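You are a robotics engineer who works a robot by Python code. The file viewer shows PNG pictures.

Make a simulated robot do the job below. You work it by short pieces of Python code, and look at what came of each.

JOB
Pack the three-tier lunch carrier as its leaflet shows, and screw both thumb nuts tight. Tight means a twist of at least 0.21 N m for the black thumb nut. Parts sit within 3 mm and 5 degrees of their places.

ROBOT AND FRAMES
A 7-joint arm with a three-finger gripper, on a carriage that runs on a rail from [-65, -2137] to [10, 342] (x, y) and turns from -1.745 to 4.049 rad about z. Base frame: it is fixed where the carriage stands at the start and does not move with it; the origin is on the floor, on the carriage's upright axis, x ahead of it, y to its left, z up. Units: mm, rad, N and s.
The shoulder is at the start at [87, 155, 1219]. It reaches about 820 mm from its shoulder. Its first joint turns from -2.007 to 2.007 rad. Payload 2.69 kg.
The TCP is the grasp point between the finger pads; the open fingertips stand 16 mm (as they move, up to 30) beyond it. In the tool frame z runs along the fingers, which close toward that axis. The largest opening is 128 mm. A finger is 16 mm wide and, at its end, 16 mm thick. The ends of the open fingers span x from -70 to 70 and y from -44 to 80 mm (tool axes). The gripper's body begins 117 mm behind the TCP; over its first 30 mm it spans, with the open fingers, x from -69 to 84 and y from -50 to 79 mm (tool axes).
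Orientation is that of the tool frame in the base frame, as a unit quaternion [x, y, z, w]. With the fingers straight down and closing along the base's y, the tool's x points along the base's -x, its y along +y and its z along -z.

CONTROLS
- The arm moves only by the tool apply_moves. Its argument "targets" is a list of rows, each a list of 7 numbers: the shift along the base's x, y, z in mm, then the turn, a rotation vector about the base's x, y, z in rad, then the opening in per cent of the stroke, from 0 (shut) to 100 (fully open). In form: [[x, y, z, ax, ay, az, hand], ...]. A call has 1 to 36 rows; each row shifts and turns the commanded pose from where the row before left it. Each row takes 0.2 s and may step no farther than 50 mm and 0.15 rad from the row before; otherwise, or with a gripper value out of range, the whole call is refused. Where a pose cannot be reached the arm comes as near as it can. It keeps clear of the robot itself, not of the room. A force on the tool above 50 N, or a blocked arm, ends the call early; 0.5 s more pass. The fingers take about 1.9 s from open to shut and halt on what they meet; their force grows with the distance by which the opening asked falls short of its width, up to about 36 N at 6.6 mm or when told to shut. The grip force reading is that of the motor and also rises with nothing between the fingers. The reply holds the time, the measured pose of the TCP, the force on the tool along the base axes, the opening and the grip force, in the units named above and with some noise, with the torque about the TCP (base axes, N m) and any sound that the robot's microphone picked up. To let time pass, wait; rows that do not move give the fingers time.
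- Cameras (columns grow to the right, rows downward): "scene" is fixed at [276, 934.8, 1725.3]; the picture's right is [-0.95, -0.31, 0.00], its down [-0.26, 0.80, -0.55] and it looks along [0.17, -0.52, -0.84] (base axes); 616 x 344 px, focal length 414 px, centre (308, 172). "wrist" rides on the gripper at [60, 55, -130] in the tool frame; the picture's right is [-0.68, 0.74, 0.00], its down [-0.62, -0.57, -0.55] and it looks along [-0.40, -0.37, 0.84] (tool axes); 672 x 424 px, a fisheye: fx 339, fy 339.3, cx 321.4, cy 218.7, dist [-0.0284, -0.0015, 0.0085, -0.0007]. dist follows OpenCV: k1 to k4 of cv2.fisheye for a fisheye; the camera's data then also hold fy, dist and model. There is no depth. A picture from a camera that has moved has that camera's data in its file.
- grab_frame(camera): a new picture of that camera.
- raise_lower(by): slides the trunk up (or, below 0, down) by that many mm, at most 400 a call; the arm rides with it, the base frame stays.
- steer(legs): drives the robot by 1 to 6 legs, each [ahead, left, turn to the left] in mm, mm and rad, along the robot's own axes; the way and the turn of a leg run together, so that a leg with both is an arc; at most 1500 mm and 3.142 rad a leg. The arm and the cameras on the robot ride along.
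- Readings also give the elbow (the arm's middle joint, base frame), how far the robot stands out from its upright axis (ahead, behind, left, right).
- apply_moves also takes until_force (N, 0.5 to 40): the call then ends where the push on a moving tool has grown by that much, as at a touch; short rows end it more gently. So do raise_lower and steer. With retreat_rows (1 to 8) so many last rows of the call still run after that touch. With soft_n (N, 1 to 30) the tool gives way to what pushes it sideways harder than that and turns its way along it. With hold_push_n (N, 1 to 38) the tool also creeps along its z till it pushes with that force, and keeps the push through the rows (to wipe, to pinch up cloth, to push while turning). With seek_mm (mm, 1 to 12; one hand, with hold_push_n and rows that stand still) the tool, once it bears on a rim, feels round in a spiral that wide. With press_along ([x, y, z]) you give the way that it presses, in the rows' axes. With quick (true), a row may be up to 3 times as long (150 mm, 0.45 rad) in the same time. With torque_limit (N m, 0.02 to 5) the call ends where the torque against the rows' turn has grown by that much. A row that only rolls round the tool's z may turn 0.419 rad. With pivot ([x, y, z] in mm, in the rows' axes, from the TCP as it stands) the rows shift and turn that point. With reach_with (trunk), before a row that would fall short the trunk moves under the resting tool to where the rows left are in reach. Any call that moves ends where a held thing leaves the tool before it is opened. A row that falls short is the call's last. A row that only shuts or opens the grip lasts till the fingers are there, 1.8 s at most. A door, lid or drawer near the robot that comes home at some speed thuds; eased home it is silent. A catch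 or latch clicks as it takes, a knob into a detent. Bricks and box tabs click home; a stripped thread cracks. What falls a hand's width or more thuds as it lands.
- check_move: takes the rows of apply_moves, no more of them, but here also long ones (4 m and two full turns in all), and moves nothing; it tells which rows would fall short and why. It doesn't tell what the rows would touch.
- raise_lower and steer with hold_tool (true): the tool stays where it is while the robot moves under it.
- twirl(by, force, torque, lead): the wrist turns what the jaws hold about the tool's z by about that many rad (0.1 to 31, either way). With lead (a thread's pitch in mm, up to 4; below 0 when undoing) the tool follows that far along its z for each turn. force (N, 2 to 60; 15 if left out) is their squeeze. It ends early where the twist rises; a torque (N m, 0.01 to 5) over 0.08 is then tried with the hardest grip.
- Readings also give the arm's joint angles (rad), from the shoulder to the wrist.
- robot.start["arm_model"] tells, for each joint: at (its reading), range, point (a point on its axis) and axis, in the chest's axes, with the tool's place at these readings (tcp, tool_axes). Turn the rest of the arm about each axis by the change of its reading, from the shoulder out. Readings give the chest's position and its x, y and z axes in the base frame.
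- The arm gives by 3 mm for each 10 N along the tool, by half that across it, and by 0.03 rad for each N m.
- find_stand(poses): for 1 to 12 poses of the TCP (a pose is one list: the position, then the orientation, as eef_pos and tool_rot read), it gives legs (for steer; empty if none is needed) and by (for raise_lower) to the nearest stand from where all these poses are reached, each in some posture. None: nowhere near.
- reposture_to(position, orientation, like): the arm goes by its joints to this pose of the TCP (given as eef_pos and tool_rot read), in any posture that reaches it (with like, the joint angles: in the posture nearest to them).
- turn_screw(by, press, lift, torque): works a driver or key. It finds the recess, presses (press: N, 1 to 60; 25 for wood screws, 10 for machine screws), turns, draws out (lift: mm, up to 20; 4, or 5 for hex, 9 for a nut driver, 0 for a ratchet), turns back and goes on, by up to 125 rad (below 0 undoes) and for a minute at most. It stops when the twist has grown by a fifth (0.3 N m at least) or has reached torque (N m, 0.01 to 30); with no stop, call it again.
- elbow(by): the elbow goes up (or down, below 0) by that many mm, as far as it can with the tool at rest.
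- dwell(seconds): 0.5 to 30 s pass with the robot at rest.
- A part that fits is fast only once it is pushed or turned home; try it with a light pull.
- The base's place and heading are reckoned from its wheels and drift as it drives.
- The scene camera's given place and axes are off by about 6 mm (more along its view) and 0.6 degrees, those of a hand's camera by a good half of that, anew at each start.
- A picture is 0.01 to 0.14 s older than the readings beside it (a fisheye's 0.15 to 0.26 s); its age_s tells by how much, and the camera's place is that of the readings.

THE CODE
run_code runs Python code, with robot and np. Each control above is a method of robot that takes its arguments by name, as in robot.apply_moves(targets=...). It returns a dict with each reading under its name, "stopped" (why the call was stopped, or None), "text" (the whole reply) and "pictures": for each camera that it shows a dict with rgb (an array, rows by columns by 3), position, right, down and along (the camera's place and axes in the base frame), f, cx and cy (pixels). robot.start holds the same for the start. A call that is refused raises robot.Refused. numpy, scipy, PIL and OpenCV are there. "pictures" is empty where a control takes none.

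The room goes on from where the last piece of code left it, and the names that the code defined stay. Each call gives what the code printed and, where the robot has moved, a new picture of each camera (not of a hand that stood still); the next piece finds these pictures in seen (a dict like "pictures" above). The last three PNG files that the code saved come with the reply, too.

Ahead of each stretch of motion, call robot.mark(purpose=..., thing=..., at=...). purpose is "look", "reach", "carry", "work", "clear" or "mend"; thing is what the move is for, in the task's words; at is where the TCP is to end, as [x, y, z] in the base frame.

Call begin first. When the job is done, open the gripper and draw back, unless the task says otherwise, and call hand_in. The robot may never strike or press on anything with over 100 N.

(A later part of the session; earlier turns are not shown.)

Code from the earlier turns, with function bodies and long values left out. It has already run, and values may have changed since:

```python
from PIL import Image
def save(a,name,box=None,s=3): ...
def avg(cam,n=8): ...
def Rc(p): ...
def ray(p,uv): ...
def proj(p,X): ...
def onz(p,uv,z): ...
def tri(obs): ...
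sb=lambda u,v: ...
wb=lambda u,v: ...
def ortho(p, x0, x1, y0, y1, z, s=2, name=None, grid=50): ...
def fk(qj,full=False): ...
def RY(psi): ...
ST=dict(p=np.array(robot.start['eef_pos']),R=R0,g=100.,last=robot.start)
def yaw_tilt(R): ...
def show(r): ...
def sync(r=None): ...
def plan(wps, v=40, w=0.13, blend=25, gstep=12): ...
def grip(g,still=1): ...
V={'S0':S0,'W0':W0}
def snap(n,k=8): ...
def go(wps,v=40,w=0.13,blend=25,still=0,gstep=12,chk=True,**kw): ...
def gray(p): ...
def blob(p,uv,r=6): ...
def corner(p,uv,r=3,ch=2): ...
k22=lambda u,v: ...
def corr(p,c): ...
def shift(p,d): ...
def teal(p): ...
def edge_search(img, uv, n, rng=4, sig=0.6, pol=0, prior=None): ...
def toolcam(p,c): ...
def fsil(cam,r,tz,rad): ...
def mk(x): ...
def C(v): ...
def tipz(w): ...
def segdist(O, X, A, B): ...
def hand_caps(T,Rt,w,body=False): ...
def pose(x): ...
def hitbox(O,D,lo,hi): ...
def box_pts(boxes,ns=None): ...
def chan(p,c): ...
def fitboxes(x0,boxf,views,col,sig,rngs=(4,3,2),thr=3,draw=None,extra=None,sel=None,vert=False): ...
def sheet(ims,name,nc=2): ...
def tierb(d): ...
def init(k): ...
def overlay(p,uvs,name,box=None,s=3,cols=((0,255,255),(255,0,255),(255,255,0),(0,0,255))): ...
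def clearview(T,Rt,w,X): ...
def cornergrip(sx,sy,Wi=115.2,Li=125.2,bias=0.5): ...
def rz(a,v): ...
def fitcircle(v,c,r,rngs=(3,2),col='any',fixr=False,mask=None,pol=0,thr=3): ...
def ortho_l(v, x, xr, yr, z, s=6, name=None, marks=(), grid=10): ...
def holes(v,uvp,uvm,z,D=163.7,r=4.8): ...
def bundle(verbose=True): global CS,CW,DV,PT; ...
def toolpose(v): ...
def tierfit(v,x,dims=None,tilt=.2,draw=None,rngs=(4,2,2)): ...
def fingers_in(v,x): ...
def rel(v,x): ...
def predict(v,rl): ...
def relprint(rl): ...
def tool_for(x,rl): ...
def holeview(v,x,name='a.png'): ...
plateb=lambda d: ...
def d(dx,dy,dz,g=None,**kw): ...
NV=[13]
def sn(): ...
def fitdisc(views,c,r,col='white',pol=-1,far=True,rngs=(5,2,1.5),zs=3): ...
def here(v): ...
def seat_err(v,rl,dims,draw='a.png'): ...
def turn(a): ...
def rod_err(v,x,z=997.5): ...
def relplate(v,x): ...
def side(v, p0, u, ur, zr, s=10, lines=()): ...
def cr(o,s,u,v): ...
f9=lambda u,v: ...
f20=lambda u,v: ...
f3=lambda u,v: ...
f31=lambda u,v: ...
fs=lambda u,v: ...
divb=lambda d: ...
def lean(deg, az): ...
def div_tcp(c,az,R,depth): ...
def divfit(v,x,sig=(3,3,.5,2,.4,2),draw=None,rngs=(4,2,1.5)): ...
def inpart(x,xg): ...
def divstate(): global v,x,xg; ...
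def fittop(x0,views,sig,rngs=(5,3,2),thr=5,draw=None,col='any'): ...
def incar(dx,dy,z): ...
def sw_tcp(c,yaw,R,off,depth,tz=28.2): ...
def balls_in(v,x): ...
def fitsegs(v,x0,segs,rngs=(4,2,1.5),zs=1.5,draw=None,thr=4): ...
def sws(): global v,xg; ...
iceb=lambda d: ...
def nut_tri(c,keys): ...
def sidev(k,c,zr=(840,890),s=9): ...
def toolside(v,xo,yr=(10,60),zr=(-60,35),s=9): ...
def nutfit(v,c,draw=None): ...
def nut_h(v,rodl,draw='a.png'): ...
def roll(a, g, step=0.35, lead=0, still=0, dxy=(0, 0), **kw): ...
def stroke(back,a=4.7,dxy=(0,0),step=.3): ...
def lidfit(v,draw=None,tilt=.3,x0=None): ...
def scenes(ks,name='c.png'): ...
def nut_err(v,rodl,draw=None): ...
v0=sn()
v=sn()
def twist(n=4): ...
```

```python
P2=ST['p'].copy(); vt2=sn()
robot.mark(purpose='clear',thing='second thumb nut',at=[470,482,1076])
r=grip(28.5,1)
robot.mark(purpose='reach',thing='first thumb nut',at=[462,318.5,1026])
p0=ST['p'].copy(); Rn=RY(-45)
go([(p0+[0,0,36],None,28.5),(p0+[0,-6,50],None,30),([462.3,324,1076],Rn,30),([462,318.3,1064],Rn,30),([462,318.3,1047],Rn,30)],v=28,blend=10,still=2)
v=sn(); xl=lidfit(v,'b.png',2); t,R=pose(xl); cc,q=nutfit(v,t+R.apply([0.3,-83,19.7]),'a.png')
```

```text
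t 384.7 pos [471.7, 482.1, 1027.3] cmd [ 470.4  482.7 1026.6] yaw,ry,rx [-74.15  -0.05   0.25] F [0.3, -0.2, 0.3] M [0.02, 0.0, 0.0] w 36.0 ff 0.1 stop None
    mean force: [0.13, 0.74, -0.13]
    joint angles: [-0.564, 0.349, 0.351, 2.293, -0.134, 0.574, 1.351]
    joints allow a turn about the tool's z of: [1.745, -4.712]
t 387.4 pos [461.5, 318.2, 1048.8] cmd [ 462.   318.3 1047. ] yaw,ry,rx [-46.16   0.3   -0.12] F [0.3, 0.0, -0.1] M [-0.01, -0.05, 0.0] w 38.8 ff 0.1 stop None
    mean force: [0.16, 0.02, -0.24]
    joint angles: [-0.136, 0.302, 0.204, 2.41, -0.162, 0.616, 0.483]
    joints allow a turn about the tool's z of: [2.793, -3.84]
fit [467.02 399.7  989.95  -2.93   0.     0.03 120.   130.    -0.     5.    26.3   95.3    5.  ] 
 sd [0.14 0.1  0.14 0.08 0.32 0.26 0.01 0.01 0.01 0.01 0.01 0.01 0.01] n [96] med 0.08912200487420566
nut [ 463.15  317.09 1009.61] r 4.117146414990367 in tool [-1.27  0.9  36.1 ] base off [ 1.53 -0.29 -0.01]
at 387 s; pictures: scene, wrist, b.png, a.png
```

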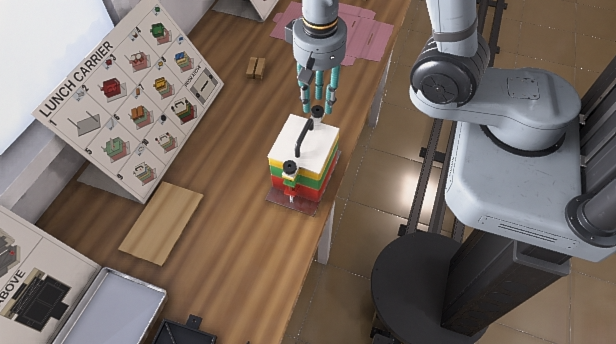

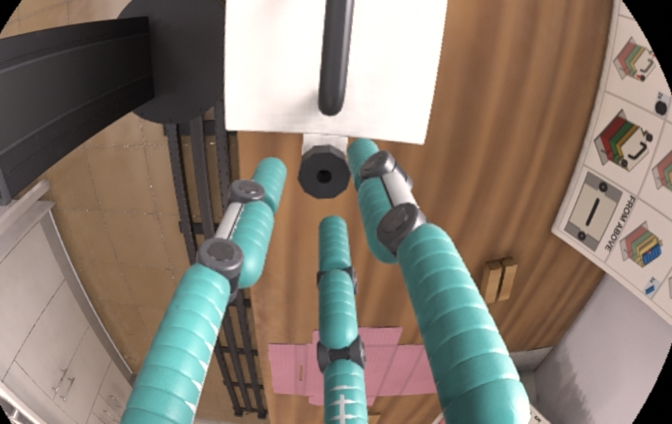

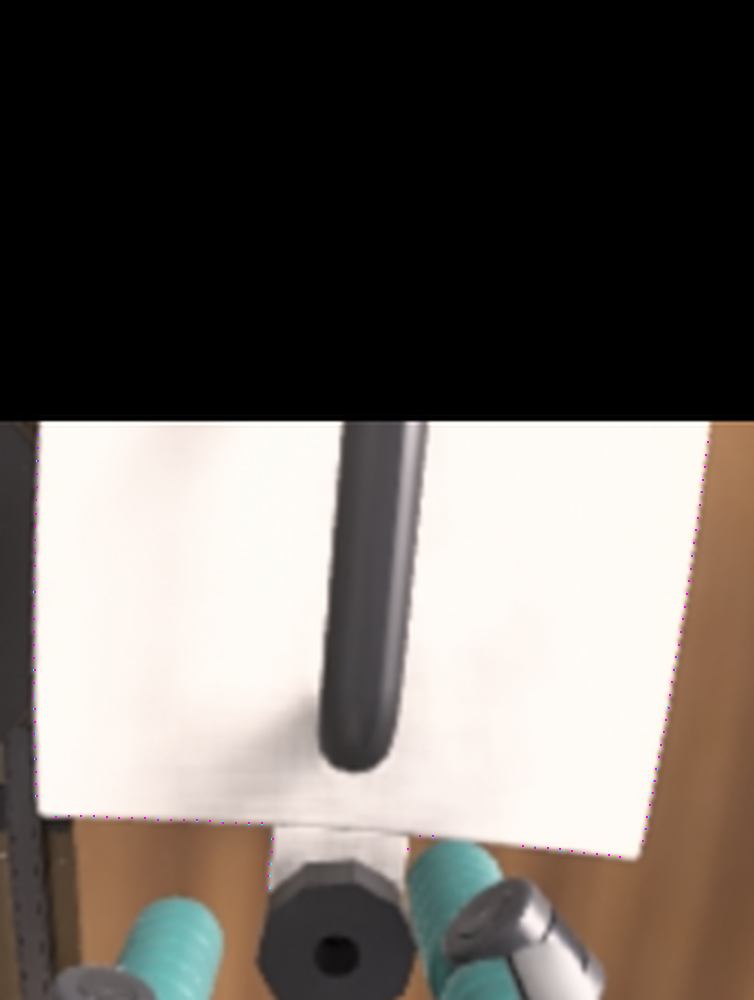

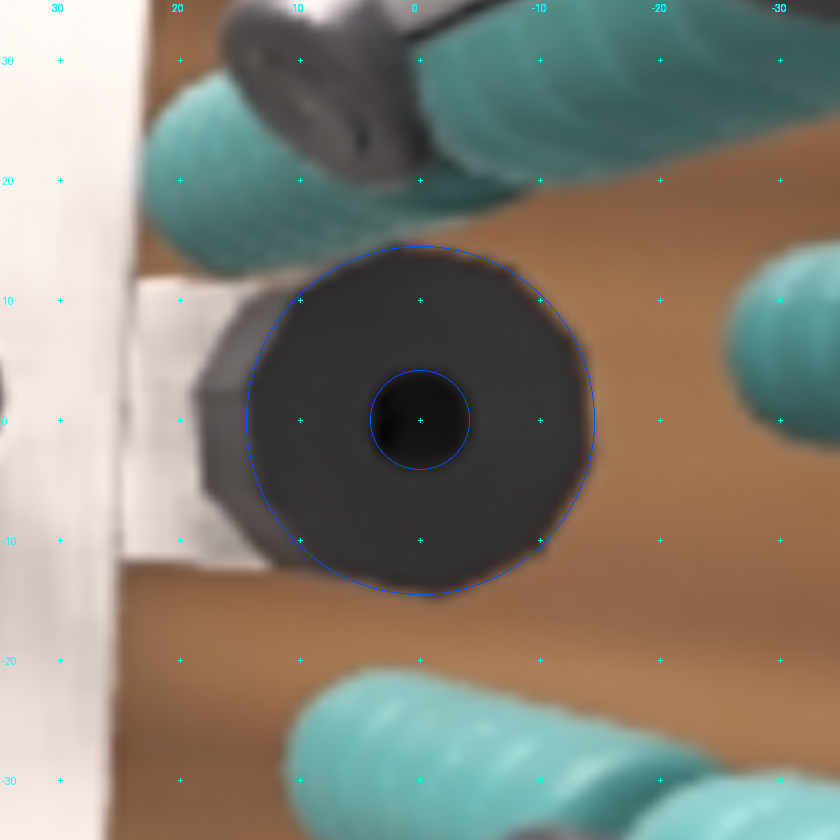

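```python
r=d(1.0,-0.2,-21,v=9,still=1); assert not r['stopped']
robot.mark(purpose='work',thing='first thumb nut',at=[463,318,1026])
r=grip(18,2)
v0=sn(); T,Rt=toolpose(v0); cc,q=nutfit(v0,T+Rt.apply([0,0,15.2]))
m0=r['moment'][2]
r=roll(1.0,18,step=.032,lead=1.25,torque_limit=float(np.clip(0.33-min(m0,0),0.33,0.45)))
v=sn(); xl=lidfit(v,'a.png',2)
scenes([NV[0]-1,NV[0]])
sheet([Image.fromarray(np.clip(np.asarray(V[k]['rgb'],float)*1.8,0,255).astype(np.uint8)).crop((280,145,362,230)).resize((738,765),Image.BICUBIC) for k in (v0,v)],'b.png')
```

```text
t 388.7 pos [464.1, 317.6, 1026.3] cmd [ 463.   318.1 1026. ] yaw,ry,rx [-46.16   0.26  -0.02] F [0.4, -0.6, -0.4] M [0.02, -0.01, -0.03] w 38.8 ff 0.1 stop None
    joint angles: [-0.143, 0.314, 0.283, 2.429, -0.134, 0.501, 0.51]
    joints allow a turn about the tool's z of: [2.793, -3.84]
t 390.1 pos [463.5, 317.7, 1025.9] cmd [ 463.   318.1 1026. ] yaw,ry,rx [-46.16   0.15  -0.06] F [-1.9, 1.9, -0.5] M [-0.07, 0.18, 0.07] w 28.6 ff 27.3 stop None
    mean force: [-1.46, 0.98, -0.06]
    joint angles: [-0.14, 0.312, 0.281, 2.433, -0.127, 0.499, 0.504]
    joints allow a turn about the tool's z of: [2.793, -3.84]
nut [ 463.35  318.23 1008.96] r 4.105006621861328 in tool [-0.24  0.64 15.2 ] base off [ 0.63  0.27 -0.  ]
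t 396.9 pos [463.8, 317.6, 1026.0] cmd [ 463.8  317.6 1026. ] yaw,ry,rx [-74.73   0.09   0.07] F [-0.4, 0.0, -0.7] M [-0.13, -0.01, -0.3] w 28.6 ff 22.1 stop stopped in row 18: the torque grew by the amount asked; the commanded pose is now the measured one
    joint angles: [-0.215, 0.436, 0.29, 2.416, -0.122, 0.508, 0.942]
    joints allow a turn about the tool's z of: [2.269, -4.363]
    stopped in row 18: the torque grew by the amount asked; the commanded pose is now the measured one
fit [465.46 400.26 990.52  -2.88   0.59   0.07 120.   130.     0.     5.    26.3   95.3    5.  ] 
 sd [0.2  0.15 0.17 0.14 0.46 0.26 0.01 0.01 0.01 0.01 0.01 0.01 0.01] n [98] med 0.06688486305165123
at 397 s; pictures: scene, wrist, a.png, c.png, b.png
```

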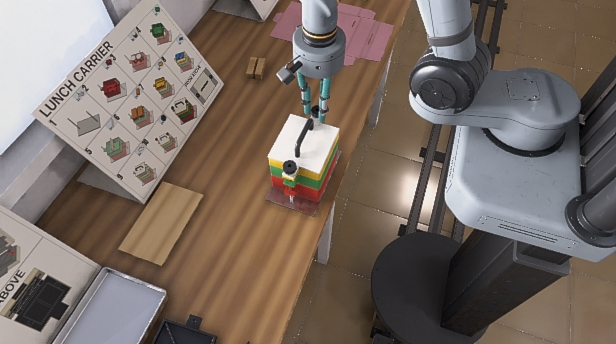

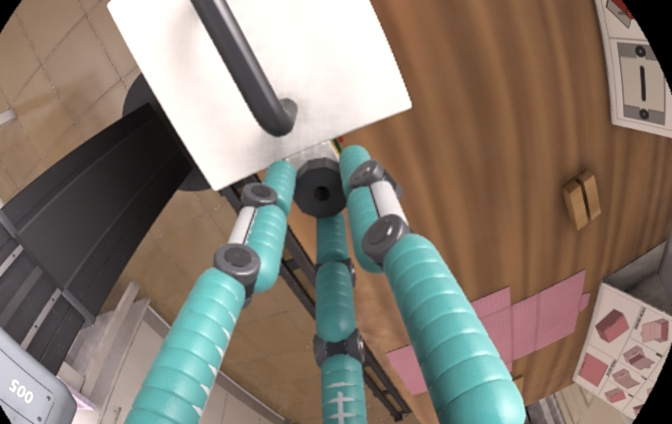

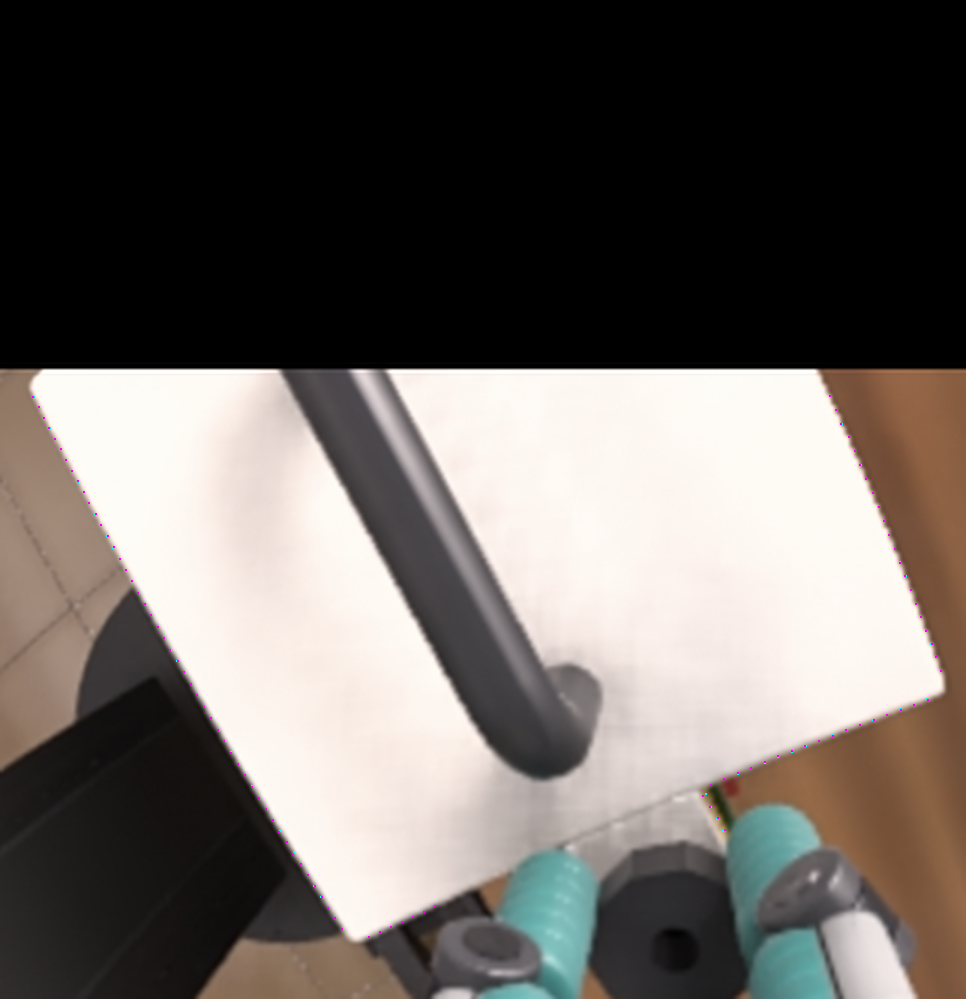

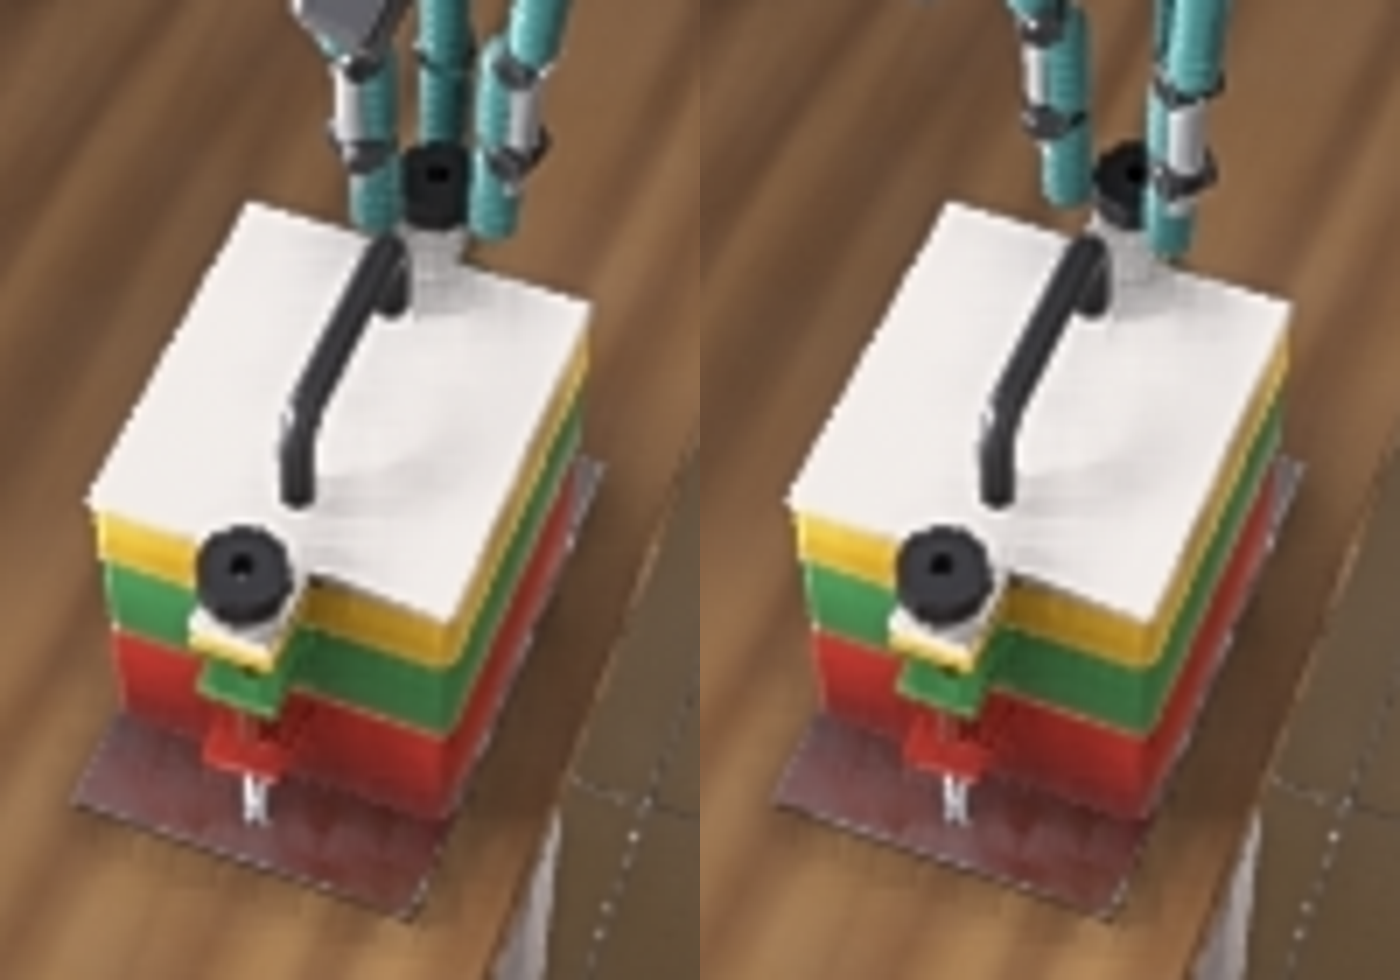

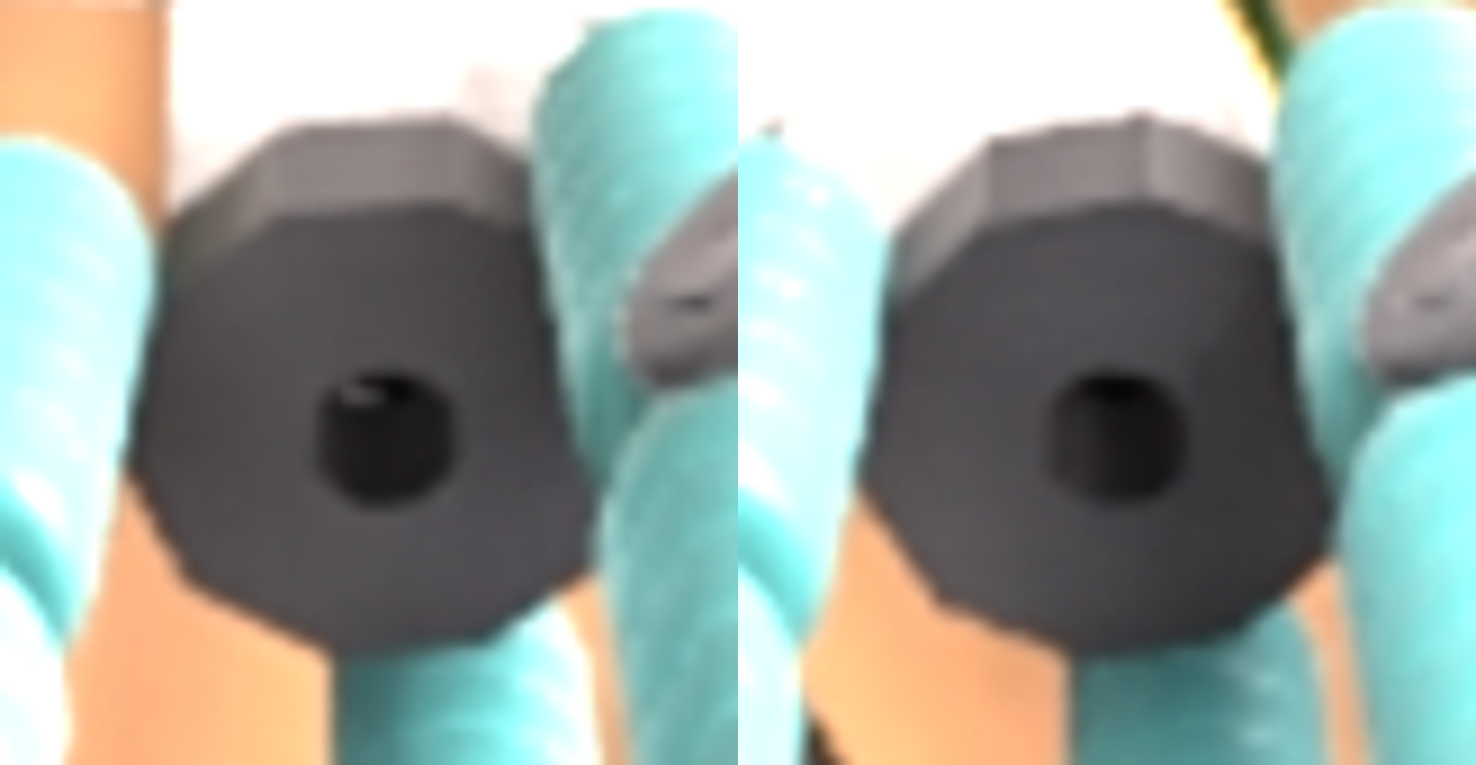

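```python
r=roll(0.05,18,step=.015,still=1); m=twist(1)
```

```text
t 398.3 pos [463.9, 317.6, 1025.9] cmd [ 463.9  317.6 1025.9] yaw,ry,rx [-76.03   0.34   0.12] F [0.8, 0.6, 0.5] M [0.11, -0.05, 0.41] w 29.1 ff 21.6 stop None
    joint angles: [-0.22, 0.442, 0.291, 2.412, -0.124, 0.513, 0.967]
    joints allow a turn about the tool's z of: [2.269, -4.363]
  twist [0.21] 0.21
at 399 s; pictures: scene, wrist
```

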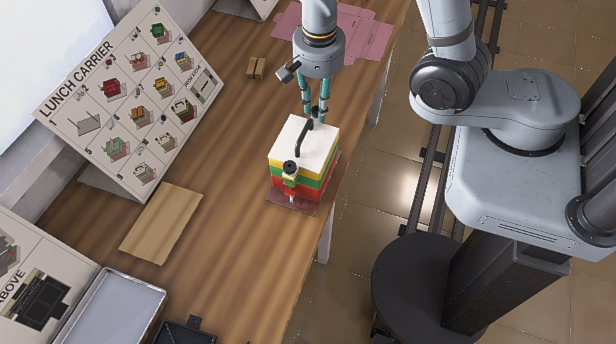

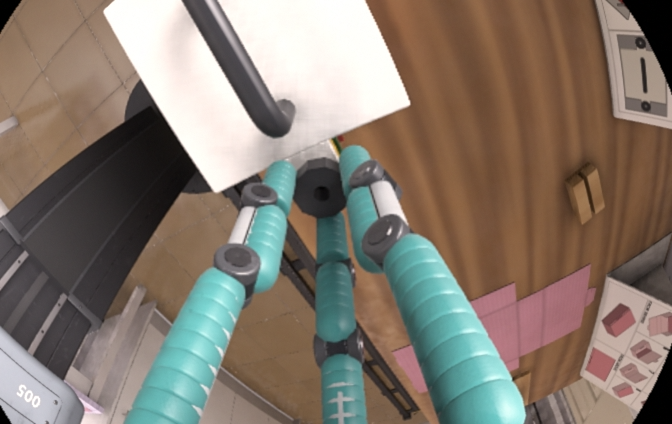

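```python
vt1=sn()
robot.mark(purpose='clear',thing='first thumb nut',at=[530,430,1150])
r=grip(30,1)
p0=ST['p'].copy()
go([(p0+[0,0,55],None,30),([530,430,1150],None,75)],v=32,blend=18,still=2)
v=sn(); xl=lidfit(v,'a.png',2)
save(V[v]['rgb'],'b.png',(170,0,450,260),4)
from PIL import ImageEnhance
ims=[]
for k,c in [(vt2,[470.3,482.8,1010]),(v,[470.3,482.8,1010]),(vt1,[462.5,318,1010]),(v,[462.5,318,1010])]:
    cc,rr=fitcircle(k,np.array(c,float),4,(8,4,2),col='dark',pol=-1);print(k,cc,rr)
    ims.append(ImageEnhance.Brightness(ortho_l(k,[*cc,0,0,0],(-20,20),(-20,20),0,13,grid=0)).enhance(1.7))
sheet(ims,'c.png')
```

```text
t 399.6 pos [463.9, 317.6, 1025.9] cmd [ 463.9  317.6 1025.9] yaw,ry,rx [-76.93   0.2    0.3 ] F [0.2, 0.8, -0.4] M [0.01, 0.03, -0.03] w 38.2 ff 0.0 stop None
    mean force: [0.2, -0.03, -0.17]
    joint angles: [-0.222, 0.445, 0.293, 2.41, -0.126, 0.513, 0.981]
    joints allow a turn about the tool's z of: [2.269, -4.363]
t 401.9 pos [528.3, 429.6, 1149.0] cmd [ 530.  430. 1150.] yaw,ry,rx [-77.09   0.68   0.25] F [-0.2, 0.2, -0.6] M [0.01, 0.0, 0.01] w 95.5 ff 0.0 stop None
    mean force: [-0.15, 0.7, 0.11]
    joint angles: [-0.372, 0.264, 0.218, 1.855, -0.346, 1.271, 1.094]
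    joints allow a turn about the tool's z of: [2.094, -4.363]
fit [466.45 400.45 989.63  -2.86   0.3    0.52 120.   130.     0.     5.    26.3   95.3    5.  ] 
 sd [0.1  0.11 0.38 0.06 0.22 0.2  0.01 0.01 0.01 0.01 0.01 0.01 0.01] n [158] med 0.08984749006398224
W107 [ 470.43  481.77 1010.  ] 4.065637684939291
W112 [ 471.09  481.91 1010.  ] 4.004577489729867
W111 [ 462.68  317.86 1010.  ] 4.108431520722159
W112 [ 463.38  319.   1010.  ] 3.804542116329634
at 402 s; pictures: scene, wrist, a.png, b.png, c.png
```

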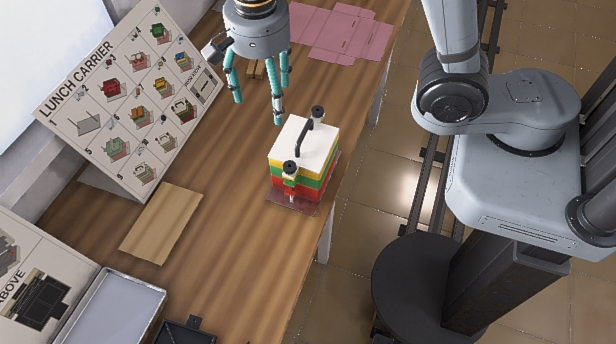

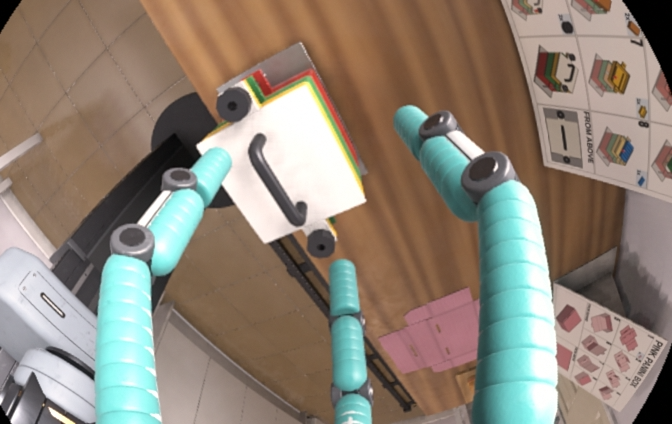

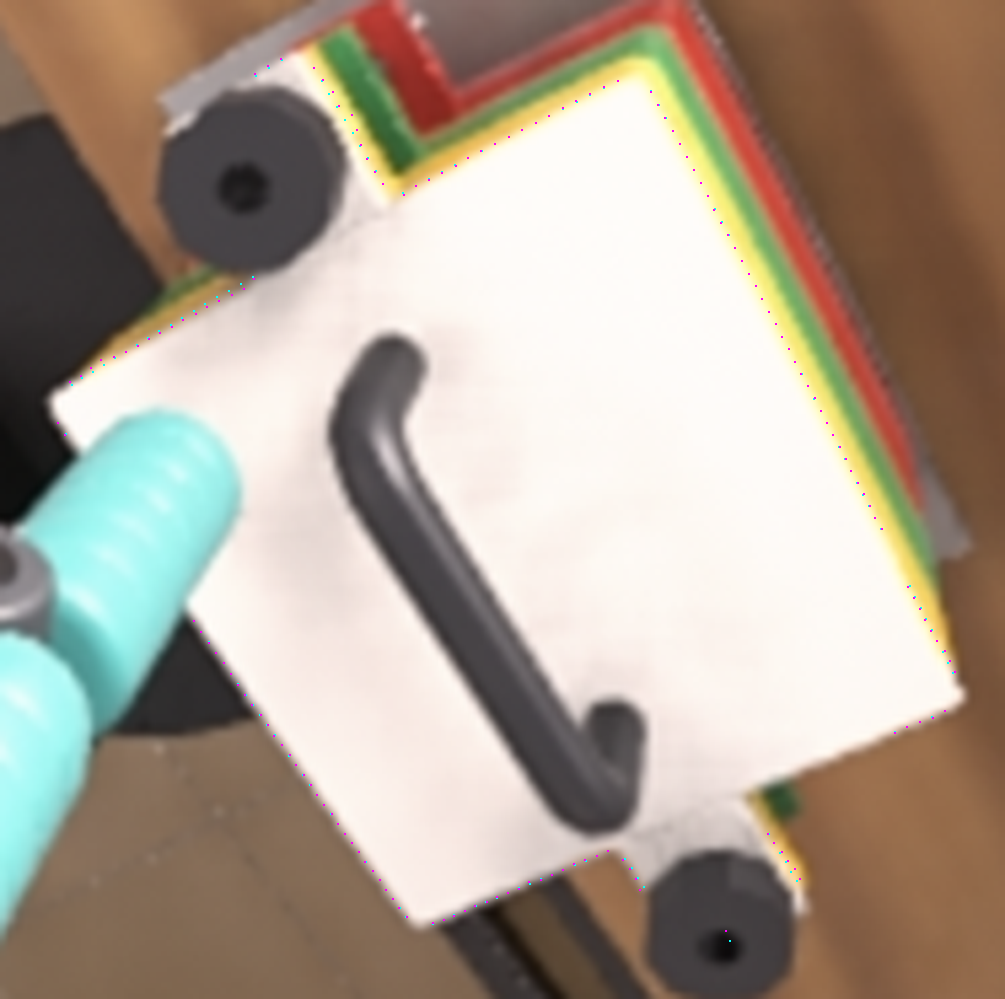

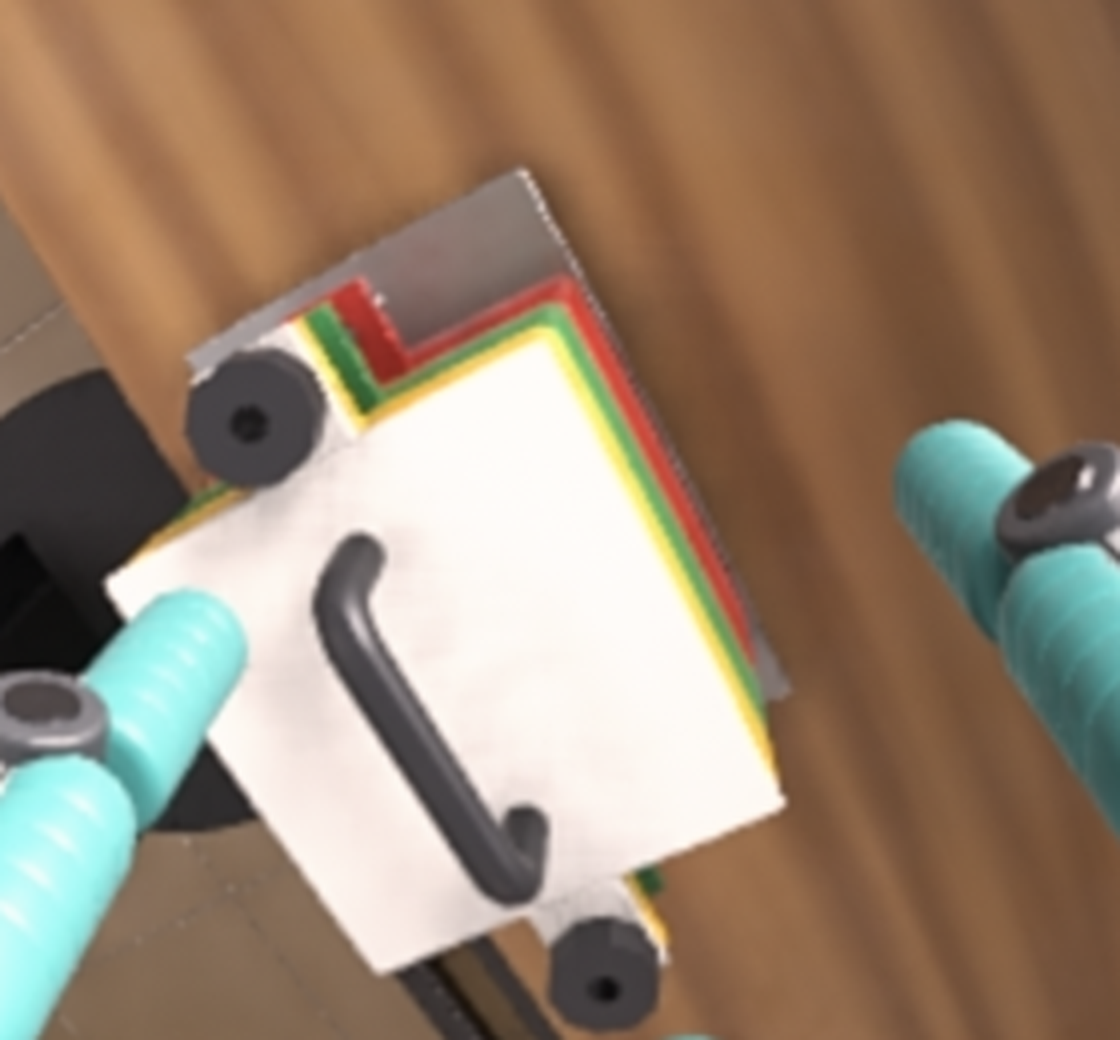

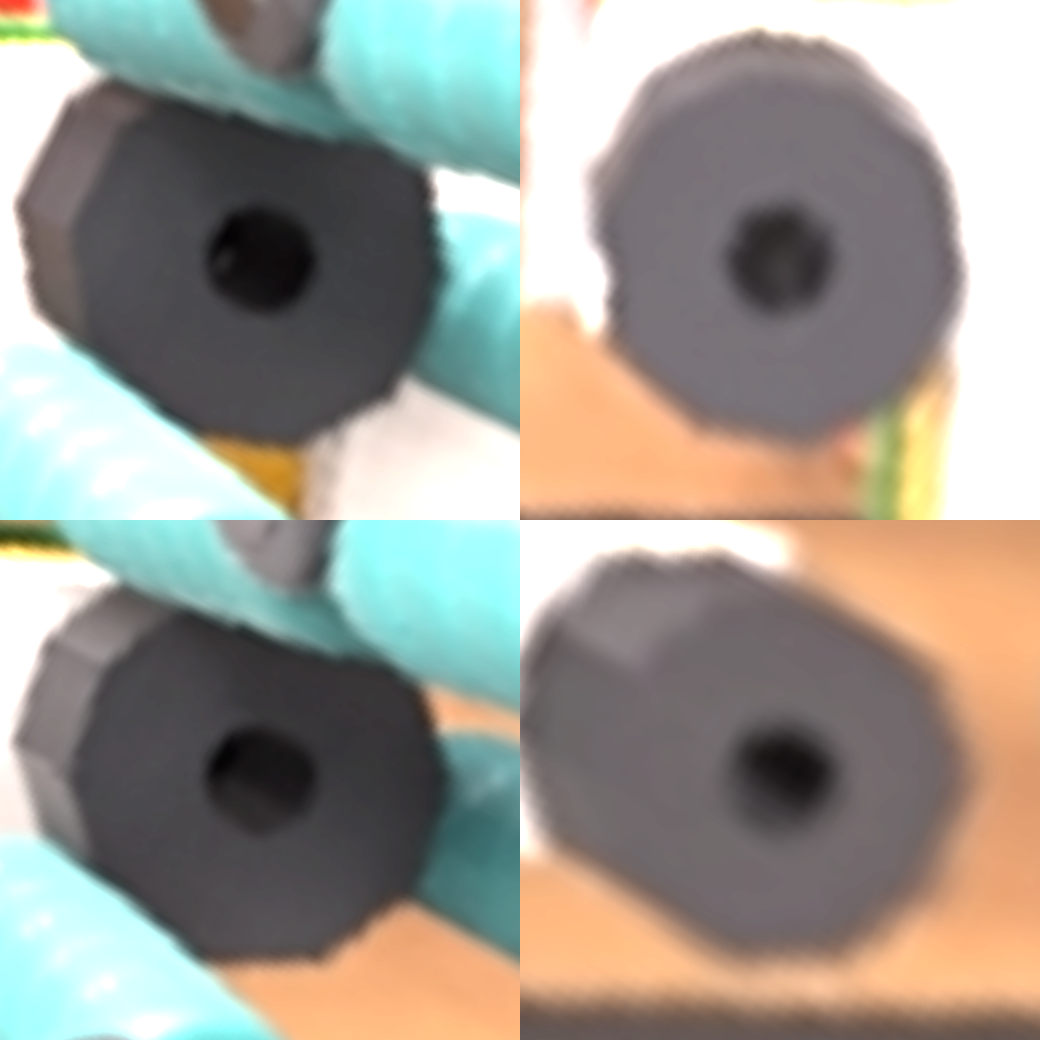

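```python
a=np.asarray(robot.start['pictures']['scene']['rgb'],np.uint8); b=np.asarray(V['S%d'%NV[0]]['rgb'],np.uint8)
Image.fromarray(np.vstack([a,b])).resize((1232,1376),Image.BICUBIC).save('a.png')
```

```text
at 402 s; pictures: a.png
```

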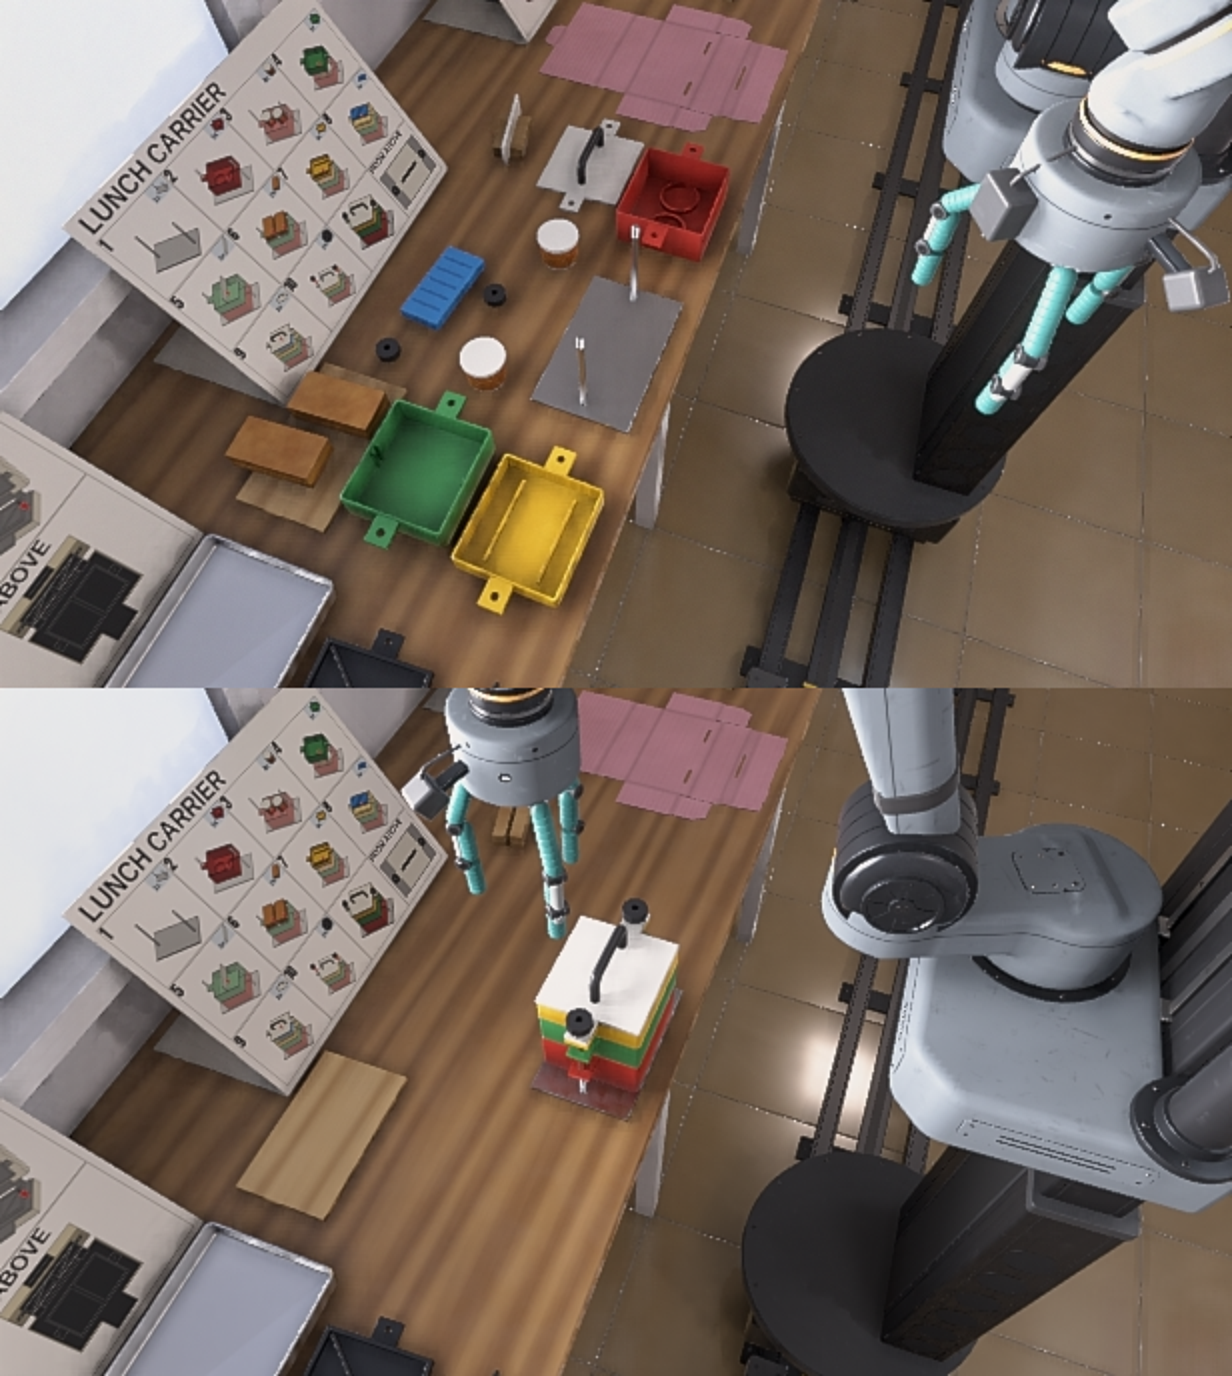

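Request:
hand_in()

```text
Handed in.
```

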